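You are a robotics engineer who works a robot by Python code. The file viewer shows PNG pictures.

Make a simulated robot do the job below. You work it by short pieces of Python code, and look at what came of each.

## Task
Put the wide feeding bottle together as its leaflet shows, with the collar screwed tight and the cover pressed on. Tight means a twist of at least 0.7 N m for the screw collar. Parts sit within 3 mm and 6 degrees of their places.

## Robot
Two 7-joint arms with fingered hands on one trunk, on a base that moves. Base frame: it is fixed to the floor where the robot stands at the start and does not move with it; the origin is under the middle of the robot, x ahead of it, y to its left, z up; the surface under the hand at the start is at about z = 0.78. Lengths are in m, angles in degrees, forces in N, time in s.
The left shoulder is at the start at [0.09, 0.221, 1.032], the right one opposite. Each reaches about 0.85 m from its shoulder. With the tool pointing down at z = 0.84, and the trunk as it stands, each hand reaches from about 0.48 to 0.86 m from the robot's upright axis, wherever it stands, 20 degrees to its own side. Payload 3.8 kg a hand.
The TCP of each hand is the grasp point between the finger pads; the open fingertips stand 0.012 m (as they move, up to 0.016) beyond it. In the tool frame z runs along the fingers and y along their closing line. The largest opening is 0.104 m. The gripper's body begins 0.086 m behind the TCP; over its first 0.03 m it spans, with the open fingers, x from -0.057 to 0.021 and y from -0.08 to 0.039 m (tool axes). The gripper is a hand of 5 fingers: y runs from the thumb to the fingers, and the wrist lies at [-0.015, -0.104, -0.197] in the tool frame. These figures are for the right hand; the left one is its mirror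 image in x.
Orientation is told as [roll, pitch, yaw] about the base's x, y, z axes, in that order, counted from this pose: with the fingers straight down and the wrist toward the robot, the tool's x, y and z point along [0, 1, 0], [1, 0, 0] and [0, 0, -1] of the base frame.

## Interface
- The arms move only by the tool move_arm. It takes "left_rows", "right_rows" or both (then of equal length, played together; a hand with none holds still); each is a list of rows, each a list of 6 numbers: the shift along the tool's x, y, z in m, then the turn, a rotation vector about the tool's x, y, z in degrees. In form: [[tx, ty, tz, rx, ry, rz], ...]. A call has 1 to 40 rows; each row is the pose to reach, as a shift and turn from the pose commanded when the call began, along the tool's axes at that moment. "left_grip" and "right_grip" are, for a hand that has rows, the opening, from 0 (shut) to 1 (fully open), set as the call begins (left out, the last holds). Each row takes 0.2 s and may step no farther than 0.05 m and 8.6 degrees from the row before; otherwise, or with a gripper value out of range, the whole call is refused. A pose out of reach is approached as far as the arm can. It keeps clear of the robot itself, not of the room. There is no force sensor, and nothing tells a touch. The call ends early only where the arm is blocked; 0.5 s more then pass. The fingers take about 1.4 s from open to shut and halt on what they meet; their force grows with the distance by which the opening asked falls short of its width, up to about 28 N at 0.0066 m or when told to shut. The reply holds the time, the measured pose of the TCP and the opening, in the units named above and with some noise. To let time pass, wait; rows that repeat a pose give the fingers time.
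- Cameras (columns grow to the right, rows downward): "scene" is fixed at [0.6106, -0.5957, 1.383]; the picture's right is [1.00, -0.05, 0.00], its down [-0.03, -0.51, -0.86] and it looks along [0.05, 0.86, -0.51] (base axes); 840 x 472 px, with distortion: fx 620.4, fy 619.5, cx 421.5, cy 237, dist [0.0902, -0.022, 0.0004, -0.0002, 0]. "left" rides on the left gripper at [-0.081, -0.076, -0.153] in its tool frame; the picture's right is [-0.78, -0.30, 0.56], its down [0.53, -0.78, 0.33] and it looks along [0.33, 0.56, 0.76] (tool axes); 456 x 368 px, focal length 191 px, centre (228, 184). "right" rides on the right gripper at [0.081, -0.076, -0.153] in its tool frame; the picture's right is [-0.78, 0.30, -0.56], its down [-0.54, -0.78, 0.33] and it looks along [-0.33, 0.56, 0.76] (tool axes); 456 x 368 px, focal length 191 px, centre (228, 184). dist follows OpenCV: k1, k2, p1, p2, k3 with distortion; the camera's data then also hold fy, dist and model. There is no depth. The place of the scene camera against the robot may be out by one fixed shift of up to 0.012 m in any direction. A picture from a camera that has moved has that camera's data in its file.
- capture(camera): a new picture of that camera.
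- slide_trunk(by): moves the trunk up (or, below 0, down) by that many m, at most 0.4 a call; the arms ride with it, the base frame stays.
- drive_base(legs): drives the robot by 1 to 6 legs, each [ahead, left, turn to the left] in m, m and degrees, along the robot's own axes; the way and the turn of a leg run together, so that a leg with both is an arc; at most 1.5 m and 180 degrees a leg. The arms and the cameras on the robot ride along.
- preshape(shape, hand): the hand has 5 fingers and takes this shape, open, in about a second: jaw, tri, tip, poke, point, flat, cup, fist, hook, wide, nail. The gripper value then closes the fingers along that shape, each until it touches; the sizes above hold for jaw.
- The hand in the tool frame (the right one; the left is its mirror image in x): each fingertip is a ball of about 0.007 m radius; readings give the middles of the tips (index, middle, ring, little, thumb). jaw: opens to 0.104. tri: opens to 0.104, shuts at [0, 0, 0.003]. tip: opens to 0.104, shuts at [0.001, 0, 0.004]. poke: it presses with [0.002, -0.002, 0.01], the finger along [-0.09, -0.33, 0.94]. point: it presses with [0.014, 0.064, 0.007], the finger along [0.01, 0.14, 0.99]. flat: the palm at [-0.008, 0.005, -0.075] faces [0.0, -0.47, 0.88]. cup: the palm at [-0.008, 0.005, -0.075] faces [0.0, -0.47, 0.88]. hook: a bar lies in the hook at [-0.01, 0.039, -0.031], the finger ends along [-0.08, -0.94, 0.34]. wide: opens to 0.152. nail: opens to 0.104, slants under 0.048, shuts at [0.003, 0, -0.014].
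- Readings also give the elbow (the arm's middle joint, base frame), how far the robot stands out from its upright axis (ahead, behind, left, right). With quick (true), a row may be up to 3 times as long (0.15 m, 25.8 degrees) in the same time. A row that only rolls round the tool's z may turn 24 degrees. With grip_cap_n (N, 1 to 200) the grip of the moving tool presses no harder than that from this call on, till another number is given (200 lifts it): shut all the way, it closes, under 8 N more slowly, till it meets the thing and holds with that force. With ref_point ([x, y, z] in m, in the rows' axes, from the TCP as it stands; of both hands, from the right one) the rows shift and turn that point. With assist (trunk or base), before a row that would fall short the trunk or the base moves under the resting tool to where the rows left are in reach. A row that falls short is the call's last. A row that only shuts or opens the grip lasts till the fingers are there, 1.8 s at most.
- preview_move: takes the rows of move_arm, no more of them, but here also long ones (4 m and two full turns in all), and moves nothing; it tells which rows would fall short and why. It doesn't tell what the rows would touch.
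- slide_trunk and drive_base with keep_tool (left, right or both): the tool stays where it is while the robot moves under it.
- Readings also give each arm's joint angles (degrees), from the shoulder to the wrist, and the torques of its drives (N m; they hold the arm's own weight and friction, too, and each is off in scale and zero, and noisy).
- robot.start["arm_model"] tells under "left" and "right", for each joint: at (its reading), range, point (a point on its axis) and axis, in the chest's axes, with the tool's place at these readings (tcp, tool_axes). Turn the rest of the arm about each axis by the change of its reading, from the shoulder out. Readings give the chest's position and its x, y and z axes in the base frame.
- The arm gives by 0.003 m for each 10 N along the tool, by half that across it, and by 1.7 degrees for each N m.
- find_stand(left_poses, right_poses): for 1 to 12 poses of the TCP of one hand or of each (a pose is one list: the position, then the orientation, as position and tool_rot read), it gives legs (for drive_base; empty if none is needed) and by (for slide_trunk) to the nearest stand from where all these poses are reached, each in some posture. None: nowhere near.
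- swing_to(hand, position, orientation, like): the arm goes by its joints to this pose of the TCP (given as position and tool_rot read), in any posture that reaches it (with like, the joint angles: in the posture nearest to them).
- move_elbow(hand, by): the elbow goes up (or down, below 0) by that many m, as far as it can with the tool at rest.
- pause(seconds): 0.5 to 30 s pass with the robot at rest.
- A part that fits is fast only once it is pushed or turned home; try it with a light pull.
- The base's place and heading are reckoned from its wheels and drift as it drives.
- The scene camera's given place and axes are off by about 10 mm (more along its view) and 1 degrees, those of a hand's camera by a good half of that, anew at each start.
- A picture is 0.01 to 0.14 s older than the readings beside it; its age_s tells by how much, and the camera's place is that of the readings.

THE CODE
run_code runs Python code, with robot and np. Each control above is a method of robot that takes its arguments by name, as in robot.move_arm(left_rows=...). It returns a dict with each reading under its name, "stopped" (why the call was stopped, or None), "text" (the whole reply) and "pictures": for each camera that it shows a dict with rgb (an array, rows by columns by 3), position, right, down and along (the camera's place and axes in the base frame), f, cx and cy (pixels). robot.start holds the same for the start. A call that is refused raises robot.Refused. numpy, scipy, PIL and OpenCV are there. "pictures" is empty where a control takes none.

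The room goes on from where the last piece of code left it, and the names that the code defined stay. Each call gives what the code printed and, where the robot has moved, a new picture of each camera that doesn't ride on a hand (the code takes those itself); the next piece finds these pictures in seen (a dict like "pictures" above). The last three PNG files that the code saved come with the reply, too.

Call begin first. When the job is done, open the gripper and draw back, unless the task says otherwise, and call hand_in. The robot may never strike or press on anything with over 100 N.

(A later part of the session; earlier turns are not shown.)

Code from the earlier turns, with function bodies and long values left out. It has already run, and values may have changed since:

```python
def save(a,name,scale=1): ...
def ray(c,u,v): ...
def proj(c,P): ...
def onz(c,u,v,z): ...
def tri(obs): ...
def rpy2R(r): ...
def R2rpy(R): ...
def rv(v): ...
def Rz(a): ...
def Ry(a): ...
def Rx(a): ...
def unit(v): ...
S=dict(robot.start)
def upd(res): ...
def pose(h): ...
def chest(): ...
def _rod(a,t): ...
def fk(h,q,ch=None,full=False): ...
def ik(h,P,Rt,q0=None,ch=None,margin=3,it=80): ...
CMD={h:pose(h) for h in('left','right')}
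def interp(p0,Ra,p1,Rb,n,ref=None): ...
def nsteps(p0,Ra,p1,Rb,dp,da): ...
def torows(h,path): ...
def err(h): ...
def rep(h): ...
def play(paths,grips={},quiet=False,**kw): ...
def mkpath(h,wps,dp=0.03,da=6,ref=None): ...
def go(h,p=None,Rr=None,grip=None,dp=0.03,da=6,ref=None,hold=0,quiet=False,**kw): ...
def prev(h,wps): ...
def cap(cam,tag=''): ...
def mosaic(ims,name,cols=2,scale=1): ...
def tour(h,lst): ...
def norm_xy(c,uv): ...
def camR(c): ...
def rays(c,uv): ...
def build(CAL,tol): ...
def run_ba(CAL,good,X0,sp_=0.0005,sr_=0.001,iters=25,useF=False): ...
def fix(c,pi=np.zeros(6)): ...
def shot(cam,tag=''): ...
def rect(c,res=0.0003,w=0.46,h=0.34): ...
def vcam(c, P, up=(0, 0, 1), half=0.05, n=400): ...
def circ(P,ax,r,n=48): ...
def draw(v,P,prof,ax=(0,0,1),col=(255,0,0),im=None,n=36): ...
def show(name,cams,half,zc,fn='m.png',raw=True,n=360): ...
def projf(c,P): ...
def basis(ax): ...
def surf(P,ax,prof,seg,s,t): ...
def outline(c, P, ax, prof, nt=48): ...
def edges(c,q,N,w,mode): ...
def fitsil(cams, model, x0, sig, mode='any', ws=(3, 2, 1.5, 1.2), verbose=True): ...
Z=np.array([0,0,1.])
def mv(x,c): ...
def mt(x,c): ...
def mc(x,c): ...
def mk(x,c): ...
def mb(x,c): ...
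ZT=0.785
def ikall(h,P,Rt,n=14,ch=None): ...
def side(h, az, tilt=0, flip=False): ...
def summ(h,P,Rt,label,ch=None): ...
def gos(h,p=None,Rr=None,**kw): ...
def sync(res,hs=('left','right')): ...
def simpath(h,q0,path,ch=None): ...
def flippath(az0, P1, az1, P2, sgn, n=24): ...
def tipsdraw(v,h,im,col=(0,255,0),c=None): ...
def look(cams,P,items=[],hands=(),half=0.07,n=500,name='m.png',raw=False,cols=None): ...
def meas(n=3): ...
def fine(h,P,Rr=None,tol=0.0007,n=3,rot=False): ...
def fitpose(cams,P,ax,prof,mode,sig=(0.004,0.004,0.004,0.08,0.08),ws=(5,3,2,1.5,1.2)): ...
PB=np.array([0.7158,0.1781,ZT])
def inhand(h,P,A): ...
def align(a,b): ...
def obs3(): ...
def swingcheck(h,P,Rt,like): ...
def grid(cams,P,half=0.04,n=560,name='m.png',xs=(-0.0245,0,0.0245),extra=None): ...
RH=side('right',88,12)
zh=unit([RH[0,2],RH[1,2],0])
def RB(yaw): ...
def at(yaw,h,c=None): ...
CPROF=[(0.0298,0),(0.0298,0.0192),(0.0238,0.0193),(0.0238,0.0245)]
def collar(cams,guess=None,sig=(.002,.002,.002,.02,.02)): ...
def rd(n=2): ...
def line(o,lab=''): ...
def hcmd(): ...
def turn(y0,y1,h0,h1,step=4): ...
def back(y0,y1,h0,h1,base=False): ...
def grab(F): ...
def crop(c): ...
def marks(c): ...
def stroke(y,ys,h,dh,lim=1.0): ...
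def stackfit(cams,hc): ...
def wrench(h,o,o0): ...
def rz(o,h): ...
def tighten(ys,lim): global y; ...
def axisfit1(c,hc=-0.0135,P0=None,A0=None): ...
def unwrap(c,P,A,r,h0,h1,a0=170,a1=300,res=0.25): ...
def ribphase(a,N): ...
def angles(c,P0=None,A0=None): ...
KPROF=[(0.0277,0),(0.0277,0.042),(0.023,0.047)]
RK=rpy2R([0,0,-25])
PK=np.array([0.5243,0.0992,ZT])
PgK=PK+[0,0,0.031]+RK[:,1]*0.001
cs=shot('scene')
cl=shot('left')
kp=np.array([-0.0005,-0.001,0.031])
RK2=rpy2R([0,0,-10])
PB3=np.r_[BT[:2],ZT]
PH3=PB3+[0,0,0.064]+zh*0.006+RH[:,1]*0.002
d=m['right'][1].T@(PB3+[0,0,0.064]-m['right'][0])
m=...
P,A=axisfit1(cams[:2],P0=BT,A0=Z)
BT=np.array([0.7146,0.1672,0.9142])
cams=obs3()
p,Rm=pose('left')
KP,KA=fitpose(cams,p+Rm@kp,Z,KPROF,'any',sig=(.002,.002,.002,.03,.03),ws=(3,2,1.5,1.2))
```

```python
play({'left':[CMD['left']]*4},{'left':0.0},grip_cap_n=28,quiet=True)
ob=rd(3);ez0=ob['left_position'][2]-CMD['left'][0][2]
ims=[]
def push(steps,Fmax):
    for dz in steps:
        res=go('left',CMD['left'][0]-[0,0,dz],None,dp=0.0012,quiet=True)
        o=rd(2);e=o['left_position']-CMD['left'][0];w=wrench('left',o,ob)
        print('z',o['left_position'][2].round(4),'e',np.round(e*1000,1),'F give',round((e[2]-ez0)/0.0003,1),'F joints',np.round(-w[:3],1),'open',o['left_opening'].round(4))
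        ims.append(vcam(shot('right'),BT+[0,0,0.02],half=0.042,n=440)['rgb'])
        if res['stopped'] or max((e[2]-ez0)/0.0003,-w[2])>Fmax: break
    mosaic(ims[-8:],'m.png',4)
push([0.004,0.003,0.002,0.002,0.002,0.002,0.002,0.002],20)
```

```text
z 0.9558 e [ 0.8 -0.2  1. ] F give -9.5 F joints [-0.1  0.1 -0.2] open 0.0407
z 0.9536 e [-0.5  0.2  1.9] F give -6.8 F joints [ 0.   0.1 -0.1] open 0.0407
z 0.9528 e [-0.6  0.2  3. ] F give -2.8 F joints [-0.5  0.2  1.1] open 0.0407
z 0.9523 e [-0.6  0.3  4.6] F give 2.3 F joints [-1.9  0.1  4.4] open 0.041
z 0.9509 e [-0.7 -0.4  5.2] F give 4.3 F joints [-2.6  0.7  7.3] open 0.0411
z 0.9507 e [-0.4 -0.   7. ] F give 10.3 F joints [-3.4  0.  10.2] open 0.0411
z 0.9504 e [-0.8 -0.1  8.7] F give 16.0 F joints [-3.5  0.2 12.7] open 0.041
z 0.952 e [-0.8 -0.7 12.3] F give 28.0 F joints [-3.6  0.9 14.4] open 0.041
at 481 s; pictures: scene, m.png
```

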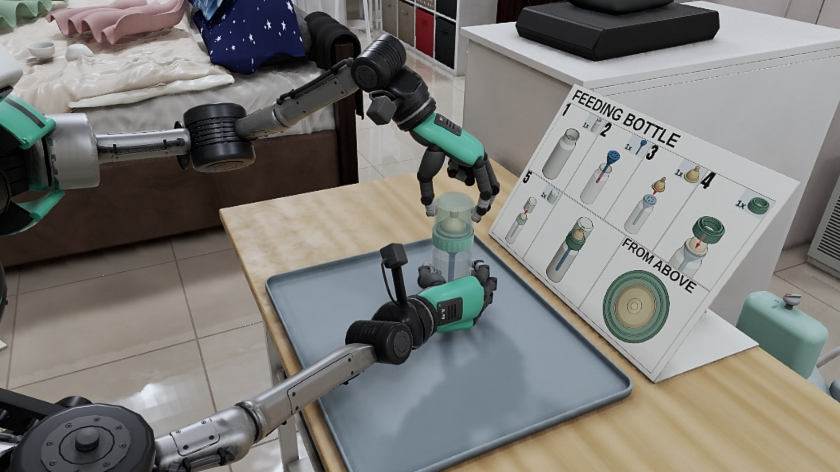

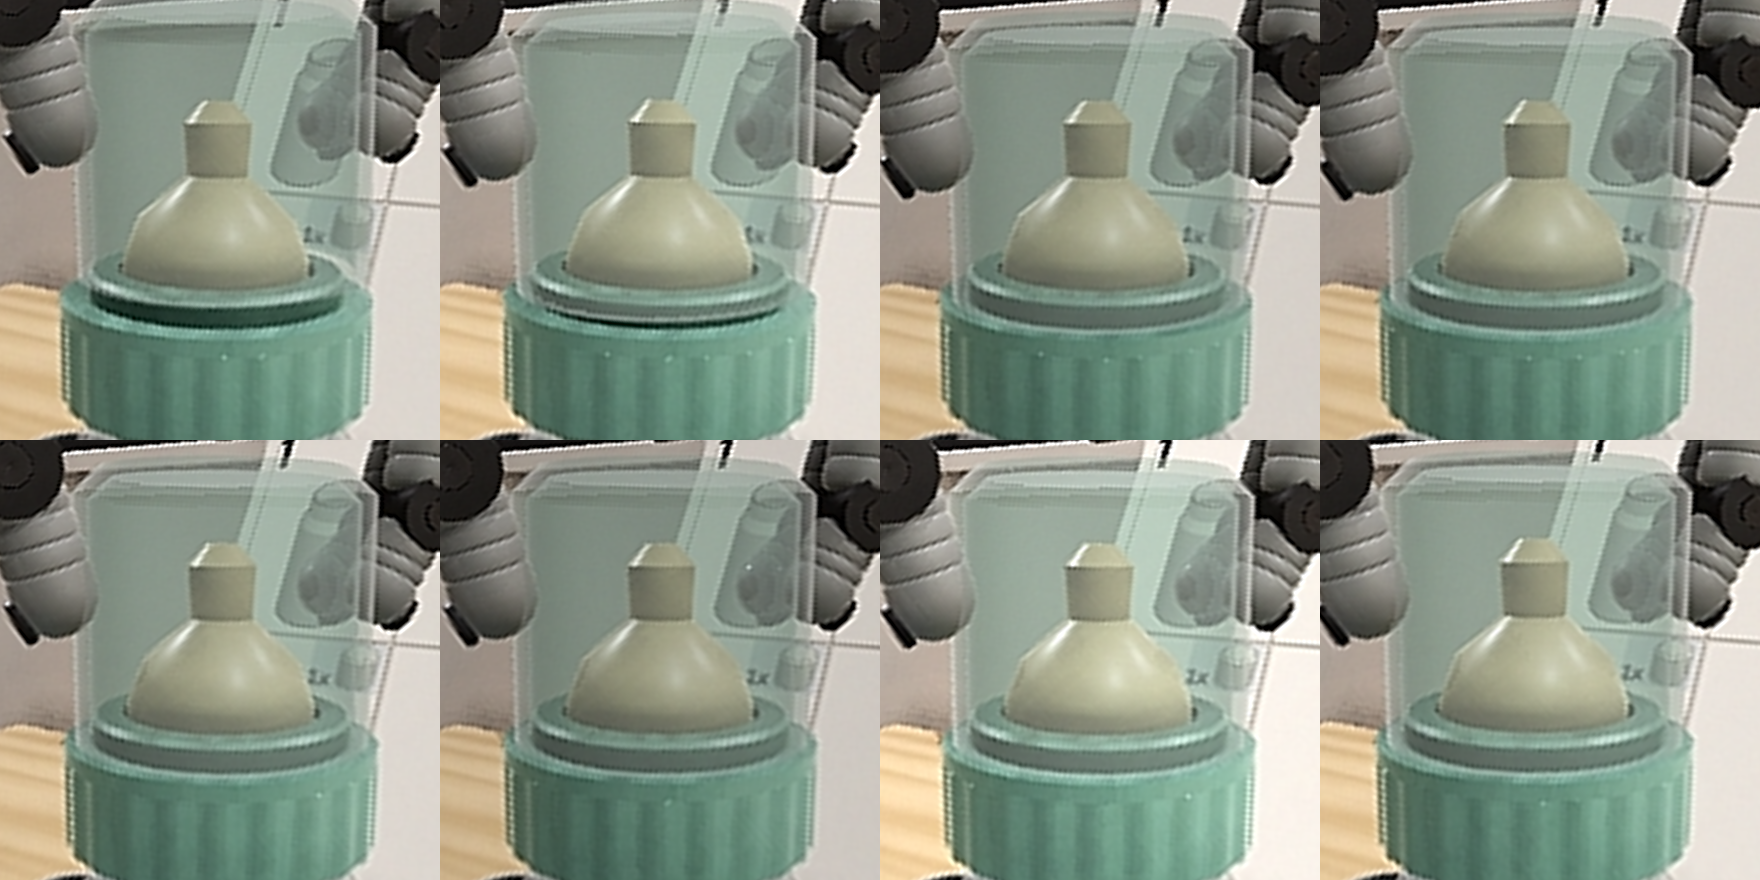

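```python
def push(steps,Fmax):
    for dz in steps:
        res=go('left',CMD['left'][0]-[0,0,dz],None,dp=0.0012,quiet=True)
        o=rd(2);e=o['left_position']-CMD['left'][0];w=wrench('left',o,ob)
        print('z',o['left_position'][2].round(4),'e',np.round(e*1000,1),'F give',round((e[2]-0.002)/0.0003,1),'F joints',np.round(-w[:3],1),'open',o['left_opening'].round(4))
        ims.append(vcam(shot('right'),BT+[0,0,0.02],half=0.042,n=440)['rgb'])
        if res['stopped'] or -w[2]>Fmax or (e[2]-0.002)/0.0003>60: break
    mosaic(ims[-8:],'m.png',4)
ims=ims[-2:]
push([0.002]*5,26)
print(S['left_fingertips'])
```

```text
z 0.9518 e [-0.7 -0.5 14.1] F give 40.3 F joints [-4.7  0.9 15.8] open 0.0411
z 0.9514 e [-1.  -0.8 15.7] F give 45.7 F joints [-4.4  1.9 18.3] open 0.0411
z 0.95 e [-2.1 -0.3 16.2] F give 47.5 F joints [-3.5  2.  21.1] open 0.0411
z 0.9497 e [-2.4 -0.6 18. ] F give 53.3 F joints [-2.6  2.1 23.9] open 0.0411
z 0.9495 e [-2.2 -0.4 19.8] F give 59.3 F joints [-3.8  1.8 25.4] open 0.0418
[[-0.009, 0.0291, 0.0043], [0.0095, 0.0284, 0.0032], [0.0248, -0.0041, -0.0646], [0.0365, -0.004, -0.0693], [0.0011, -0.0319, 0.0034]]
at 489 s; pictures: scene, m.png
```

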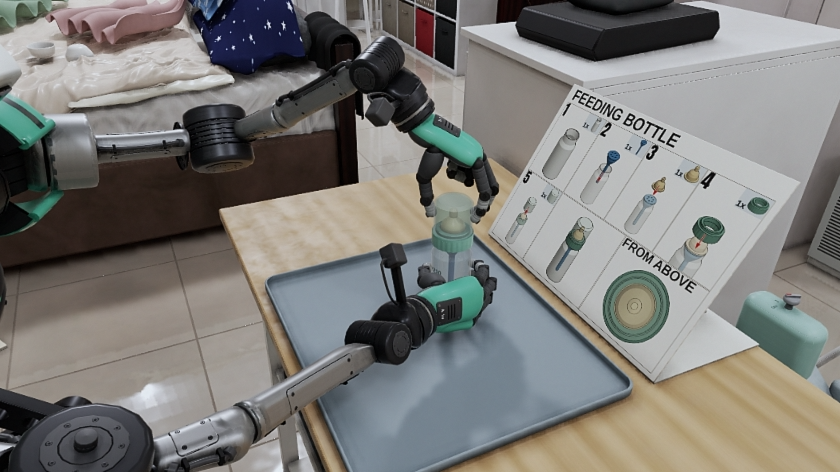

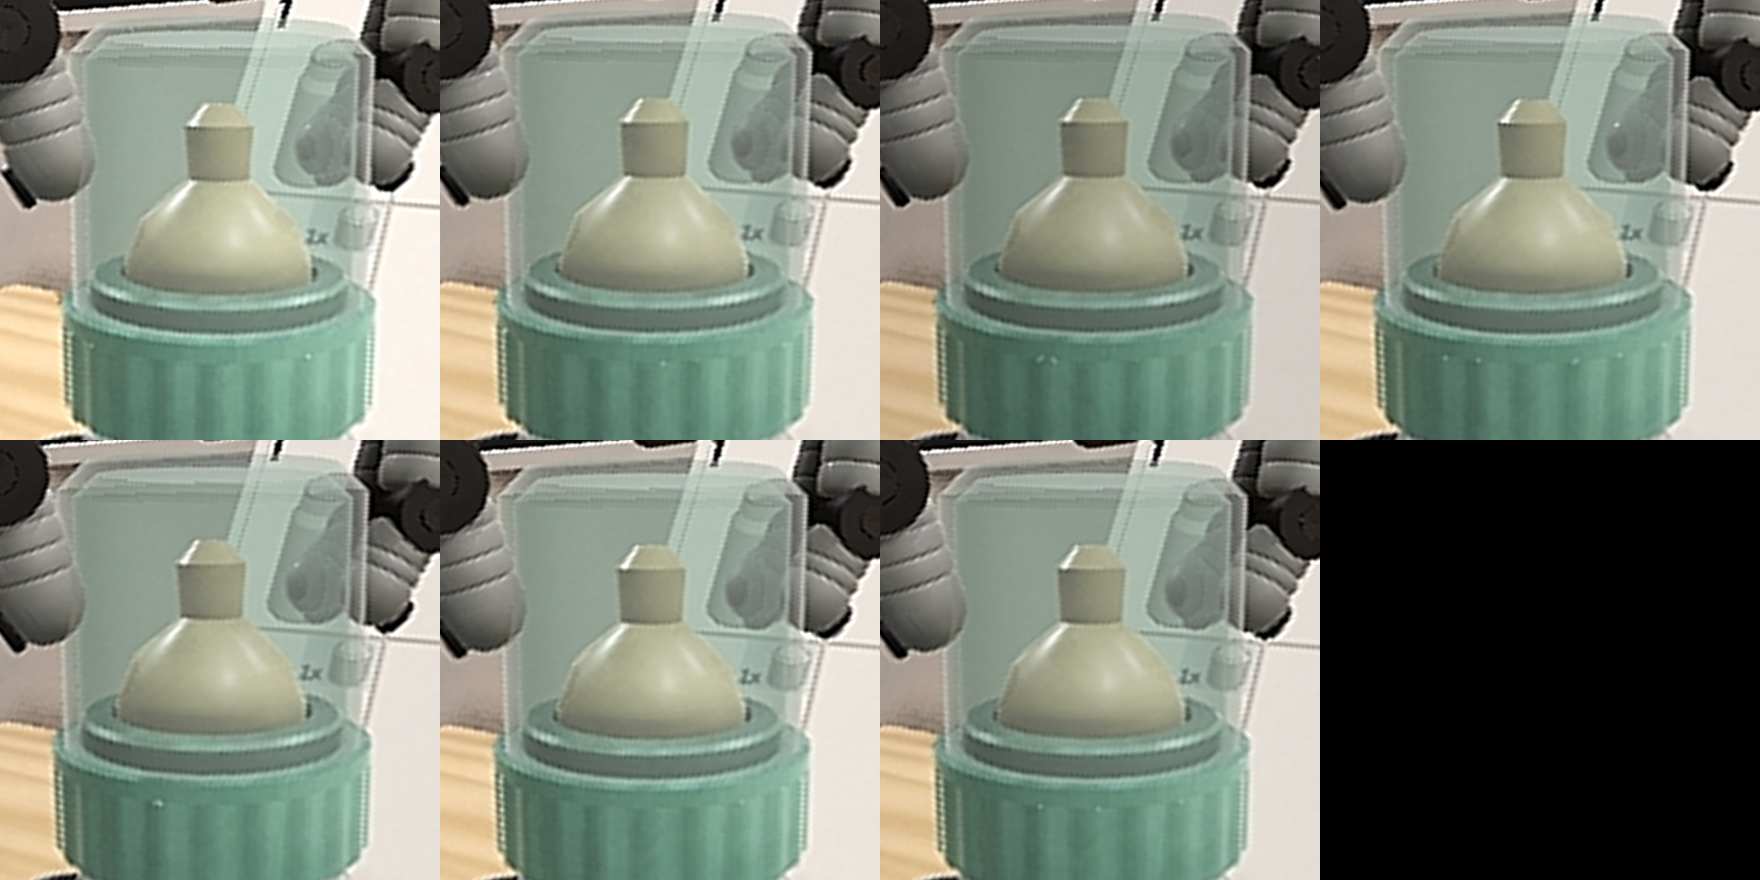

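```python
zc=CMD['left'][0][2]
go('left',np.r_[CMD['left'][0][:2],0.9485],None,dp=0.004)
o=rd(2);print('F',np.round(-wrench('left',o,ob)[:3],1))
play({'right':[CMD['right']]},{'right':0.75},quiet=True)
upd(robot.pause(seconds=0.5))
c0=obs3()
go('left',CMD['left'][0]+[0,0,0.012],None,dp=0.002)
o=rd(2);print('F',np.round(-wrench('left',o,ob)[:3],1))
cams=obs3()
ims=[vcam(c,BT+[0,0,-0.005],half=0.075,n=480)['rgb'] for c in c0[:2]+cams[:2]]
for im in ims: im[::40,::5]=(255,0,0)
mosaic([ims[0],ims[2],ims[1],ims[3]],'m.png',4,0.95)
print(axisfit1(c0[:2],P0=BT,A0=Z))
```

```text
left pos [0.7142 0.1687 0.9498] rot [-0.3, -0.4, -9.9] open 0.0414 err mm [-1.5  1.7  1.3] deg [-0.4 -0.3  0.1] q [98.5, 29.3, -49.7, 73.1, 54.5, -86.2, 21.7]
F [-1.4  0.   2.7]
left pos [0.7151 0.1673 0.9619] rot [-0.2, -0.4, -9.9] open 0.0412 err mm [-0.6  0.3  1.4] deg [-0.3 -0.4  0.1] q [99.6, 28.7, -49.4, 72.2, 54.6, -87.0, 21.3]
F [-0.5  0.2 -0.8]
(array([0.7141, 0.168 , 0.9128]), array([-0.0021,  0.0121,  0.9999]))
at 497 s; pictures: scene, m.png
```

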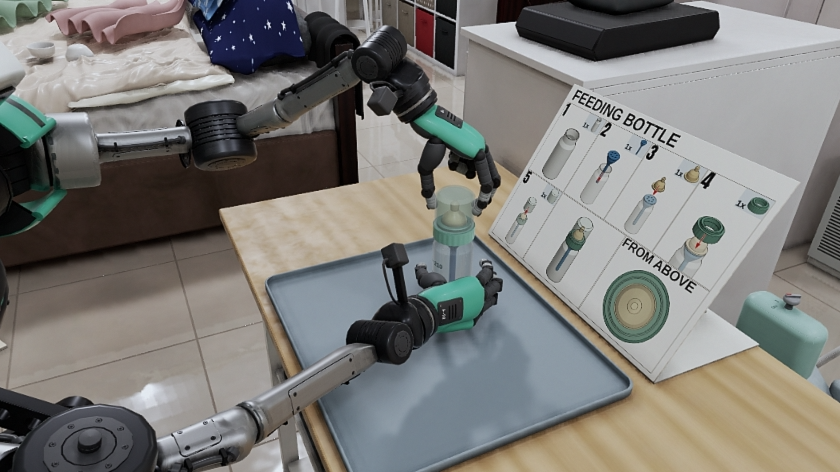

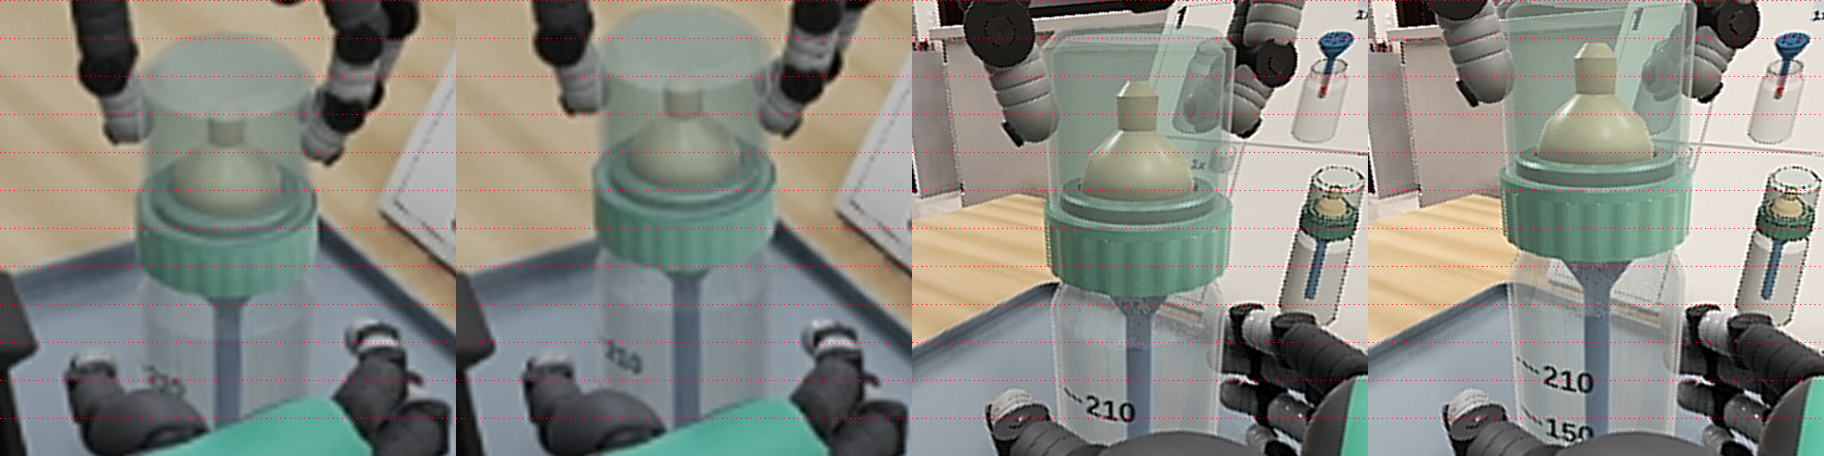

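```python
go('left',CMD['left'][0]-[0,0,0.012],None,dp=0.002)
ims=[]
push([0.003,0.003,0.003,0.003],17)
go('left',np.r_[CMD['left'][0][:2],0.9487],None,dp=0.003)
o=rd(2);print('F',np.round(-wrench('left',o,ob)[:3],1))
play({'left':[CMD['left']]*4},{'left':0.0},grip_cap_n=4,quiet=True)
play({'left':[CMD['left']]},{'left':0.85},quiet=True)
upd(robot.pause(seconds=1.0));print(S['left_opening'])
gos('left',CMD['left'][0]+[0,0,0.06],None,dp=0.012)
play({'right':[CMD['right']]},{'right':0.95},quiet=True)
upd(robot.pause(seconds=0.7))
gos('right',CMD['right'][0]-zh*0.085+[0,0,0.006],None,dp=0.012)
gos('left',[0.70,0.29,1.03],rpy2R([0,-5,-25]),dp=0.025)
gos('right',[0.735,0.04,0.885],None,dp=0.02)
upd(robot.pause(seconds=1.0))
cams=obs3()
P,A=axisfit1(cams,P0=BT,A0=Z);print(P,A)
print(angles(cams[1],P,Z))
KP,KA=fitpose(cams,P+Z*0.006,Z,KPROF,'any',sig=(.002,.002,.002,.02,.02),ws=(2,1.5,1.2));print('cover',KP-P,KA)
look(cams,P-Z*0.035,[],[],half=0.105,n=620,name='final.png')
```

```text
left pos [0.7149 0.1668 0.9498] rot [-0.1, -0.4, -9.9] open 0.0412 err mm [-0.8 -0.2  1.3] deg [-0.2 -0.4  0.1] q [98.2, 29.3, -49.4, 73.4, 54.2, -86.2, 21.7]
z 0.9495 e [-0.3  0.2  4. ] F give 6.7 F joints [0.2 0.5 4. ] open 0.0412
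z 0.95 e [-0.6 -0.2  7.5] F give 18.3 F joints [0.5 0.5 8.1] open 0.0412
z 0.9497 e [-0.7 -0.5 10.2] F give 27.3 F joints [ 0.3  1.  12.1] open 0.0413
z 0.9506 e [-1.2 -0.4 14.1] F give 40.3 F joints [-0.3  1.6 14.8] open 0.0413
left pos [0.7157 0.1655 0.9511] rot [-0.3, -0.3, -9.9] open 0.0413 err mm [ 0.  -1.5  2.4] deg [-0.3 -0.2  0.1] q [98.2, 28.9, -49.2, 73.1, 54.0, -86.4, 21.6]
F [-0.8  0.3  0.9]
0.0886
left pos [0.7152 0.166  1.0086] rot [-0.2, -0.3, -9.9] open 0.0886 err mm [-0.5 -1.  -0.1] deg [-0.2 -0.3  0.1] q [105.4, 25.4, -47.8, 66.6, 54.8, -90.9, 18.9]
right pos [0.7143 0.086  0.8557] rot [78.0, -0.2, -1.7] open 0.0948 err mm [-2.2 -1.4  1.7] deg [-0.  -0.2  0.3] q [99.4, 25.6, -99.7, 72.5, -119.1, -6.1, -72.3]
left pos [0.6976 0.2915 1.0321] rot [-0.2, -5.1, -24.6] open 0.0886 err mm [-2.4  1.5  2.1] deg [-0.2 -0.   0.4] q [103.2, 39.4, -38.8, 65.5, 68.8, -89.0, -8.3]
right pos [0.7324 0.0376 0.8877] rot [78.0, -0.1, -1.7] open 0.0948 err mm [-2.6 -2.4  2.7] deg [-0.  -0.1  0.3] q [112.8, 27.8, -115.7, 71.5, -120.9, -14.9, -57.0]
[0.7145 0.1668 0.9144] [-0.0065 -0.0019  1.    ]
(np.float64(-5.0), np.float64(-0.788810778982386), np.float64(4.211189221017614), np.float32(0.7958471), array([0.7141, 0.1669, 0.9135]), array([0.0042, 0.0377, 0.9993]))
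n 206 med px 0.39
cover [0.0008 0.002  0.0076] [-0.0248 -0.0484  0.9985]
at 521 s; pictures: scene, m.png, final.png
```

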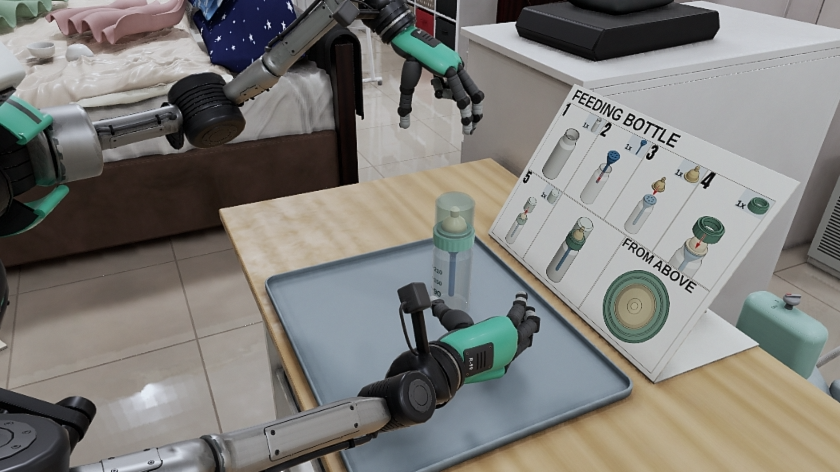

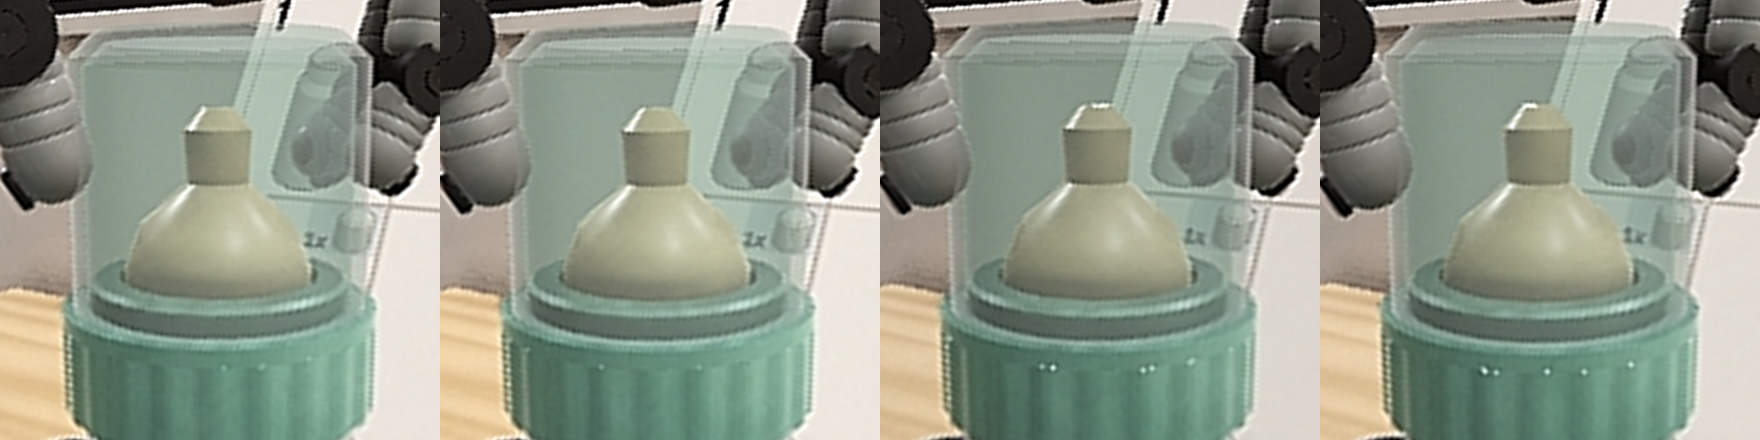

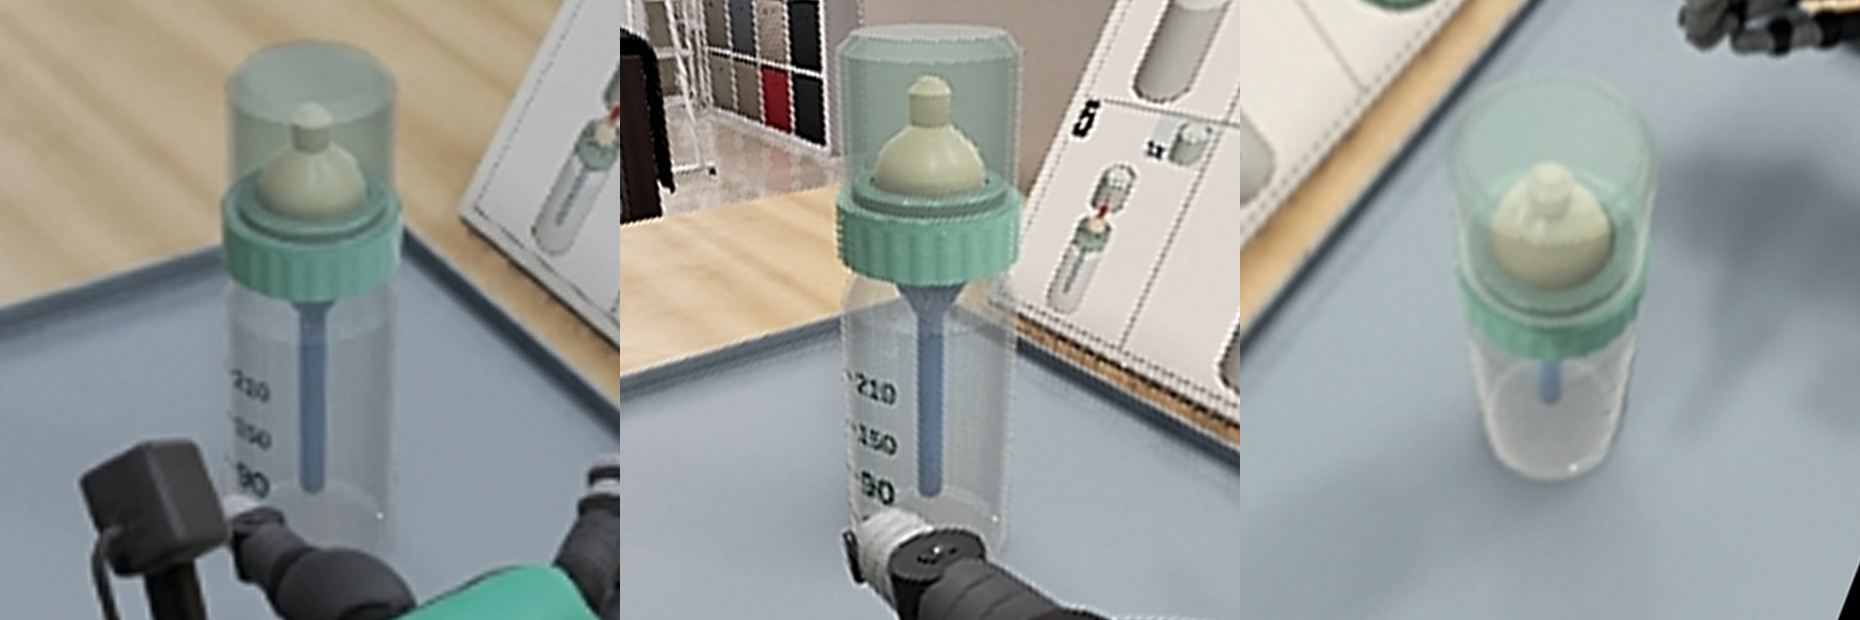

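```python
gos('right',[0.69,-0.13,0.98],side('right',70,25),dp=0.025,grip=1.0)
gos('left',[0.60,0.36,1.07],rpy2R([0,-15,-20]),dp=0.025,grip=1.0)
upd(robot.pause(seconds=2.0))
cams=obs3()
P,A=axisfit1(cams,P0=BT,A0=Z);print(P,A,'moved mm',np.round((P-PB)[:2]*1000,1))
look(cams,P-Z*0.035,[],[],half=0.11,n=600,name='final.png')
```

```text
right pos [ 0.6886 -0.1293  0.9828] rot [64.8, 0.1, -20.0] open 0.1028 err mm [-1.4  0.7  2.8] deg [-0.2  0.2  0. ] q [134.3, 57.7, -118.4, 102.0, -113.8, 15.4, -66.8]
left pos [0.6    0.3592 1.0716] rot [0.0, -15.0, -19.8] open 0.0984 err mm [ 0.  -0.8  1.6] deg [ 0.  -0.   0.2] q [86.7, 62.6, -23.8, 92.8, 79.3, -85.6, 0.0]
[0.7151 0.168  0.9143] [-0.0033 -0.0056  1.    ] moved mm [ -0.7 -10.1]
at 527 s; pictures: scene, final.png
```

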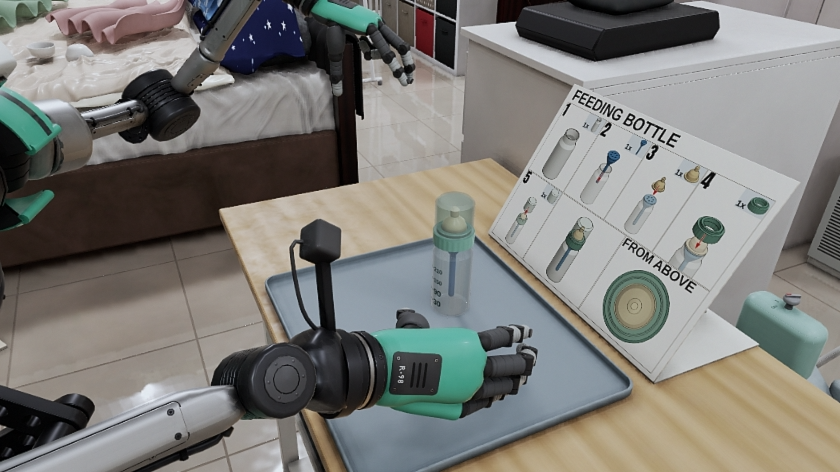

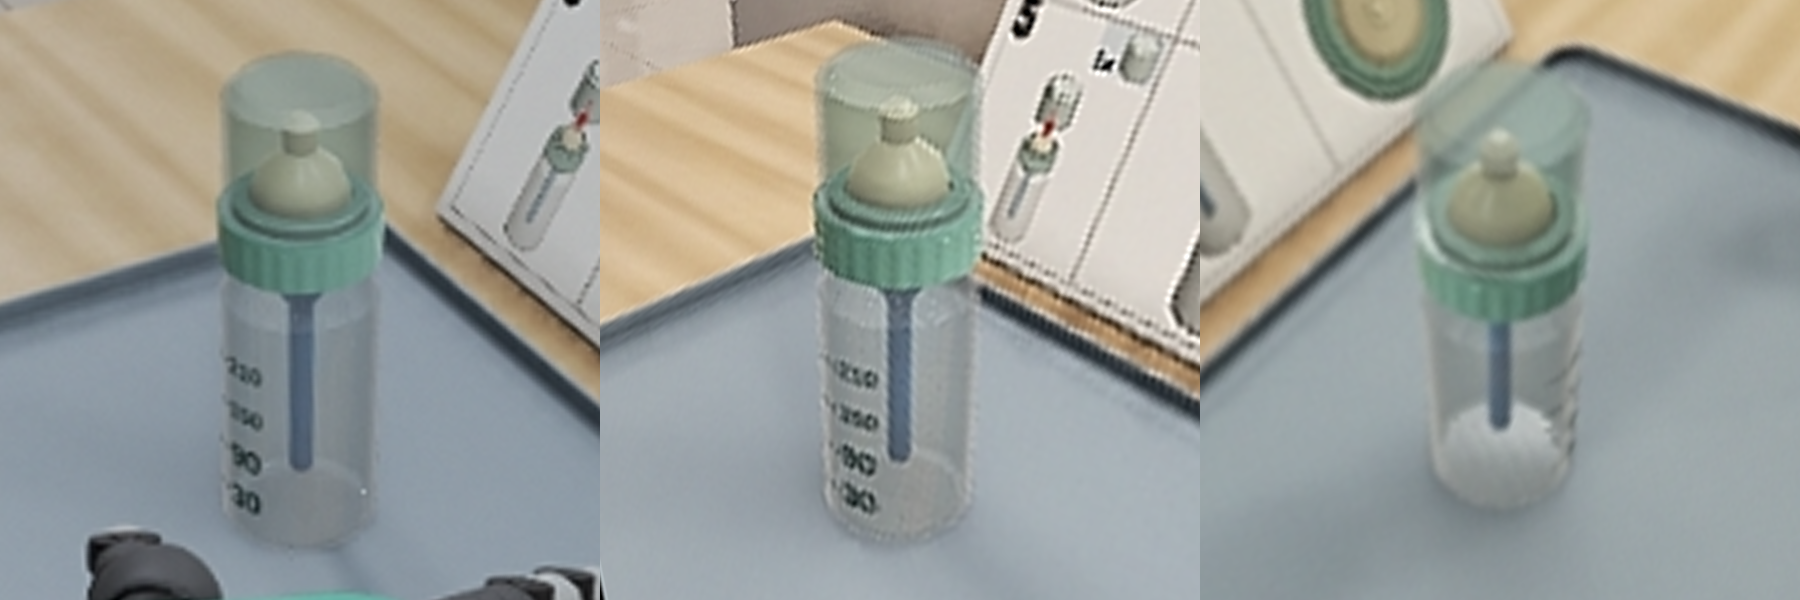

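Request:
hand_in()

```text
Handed in.
```

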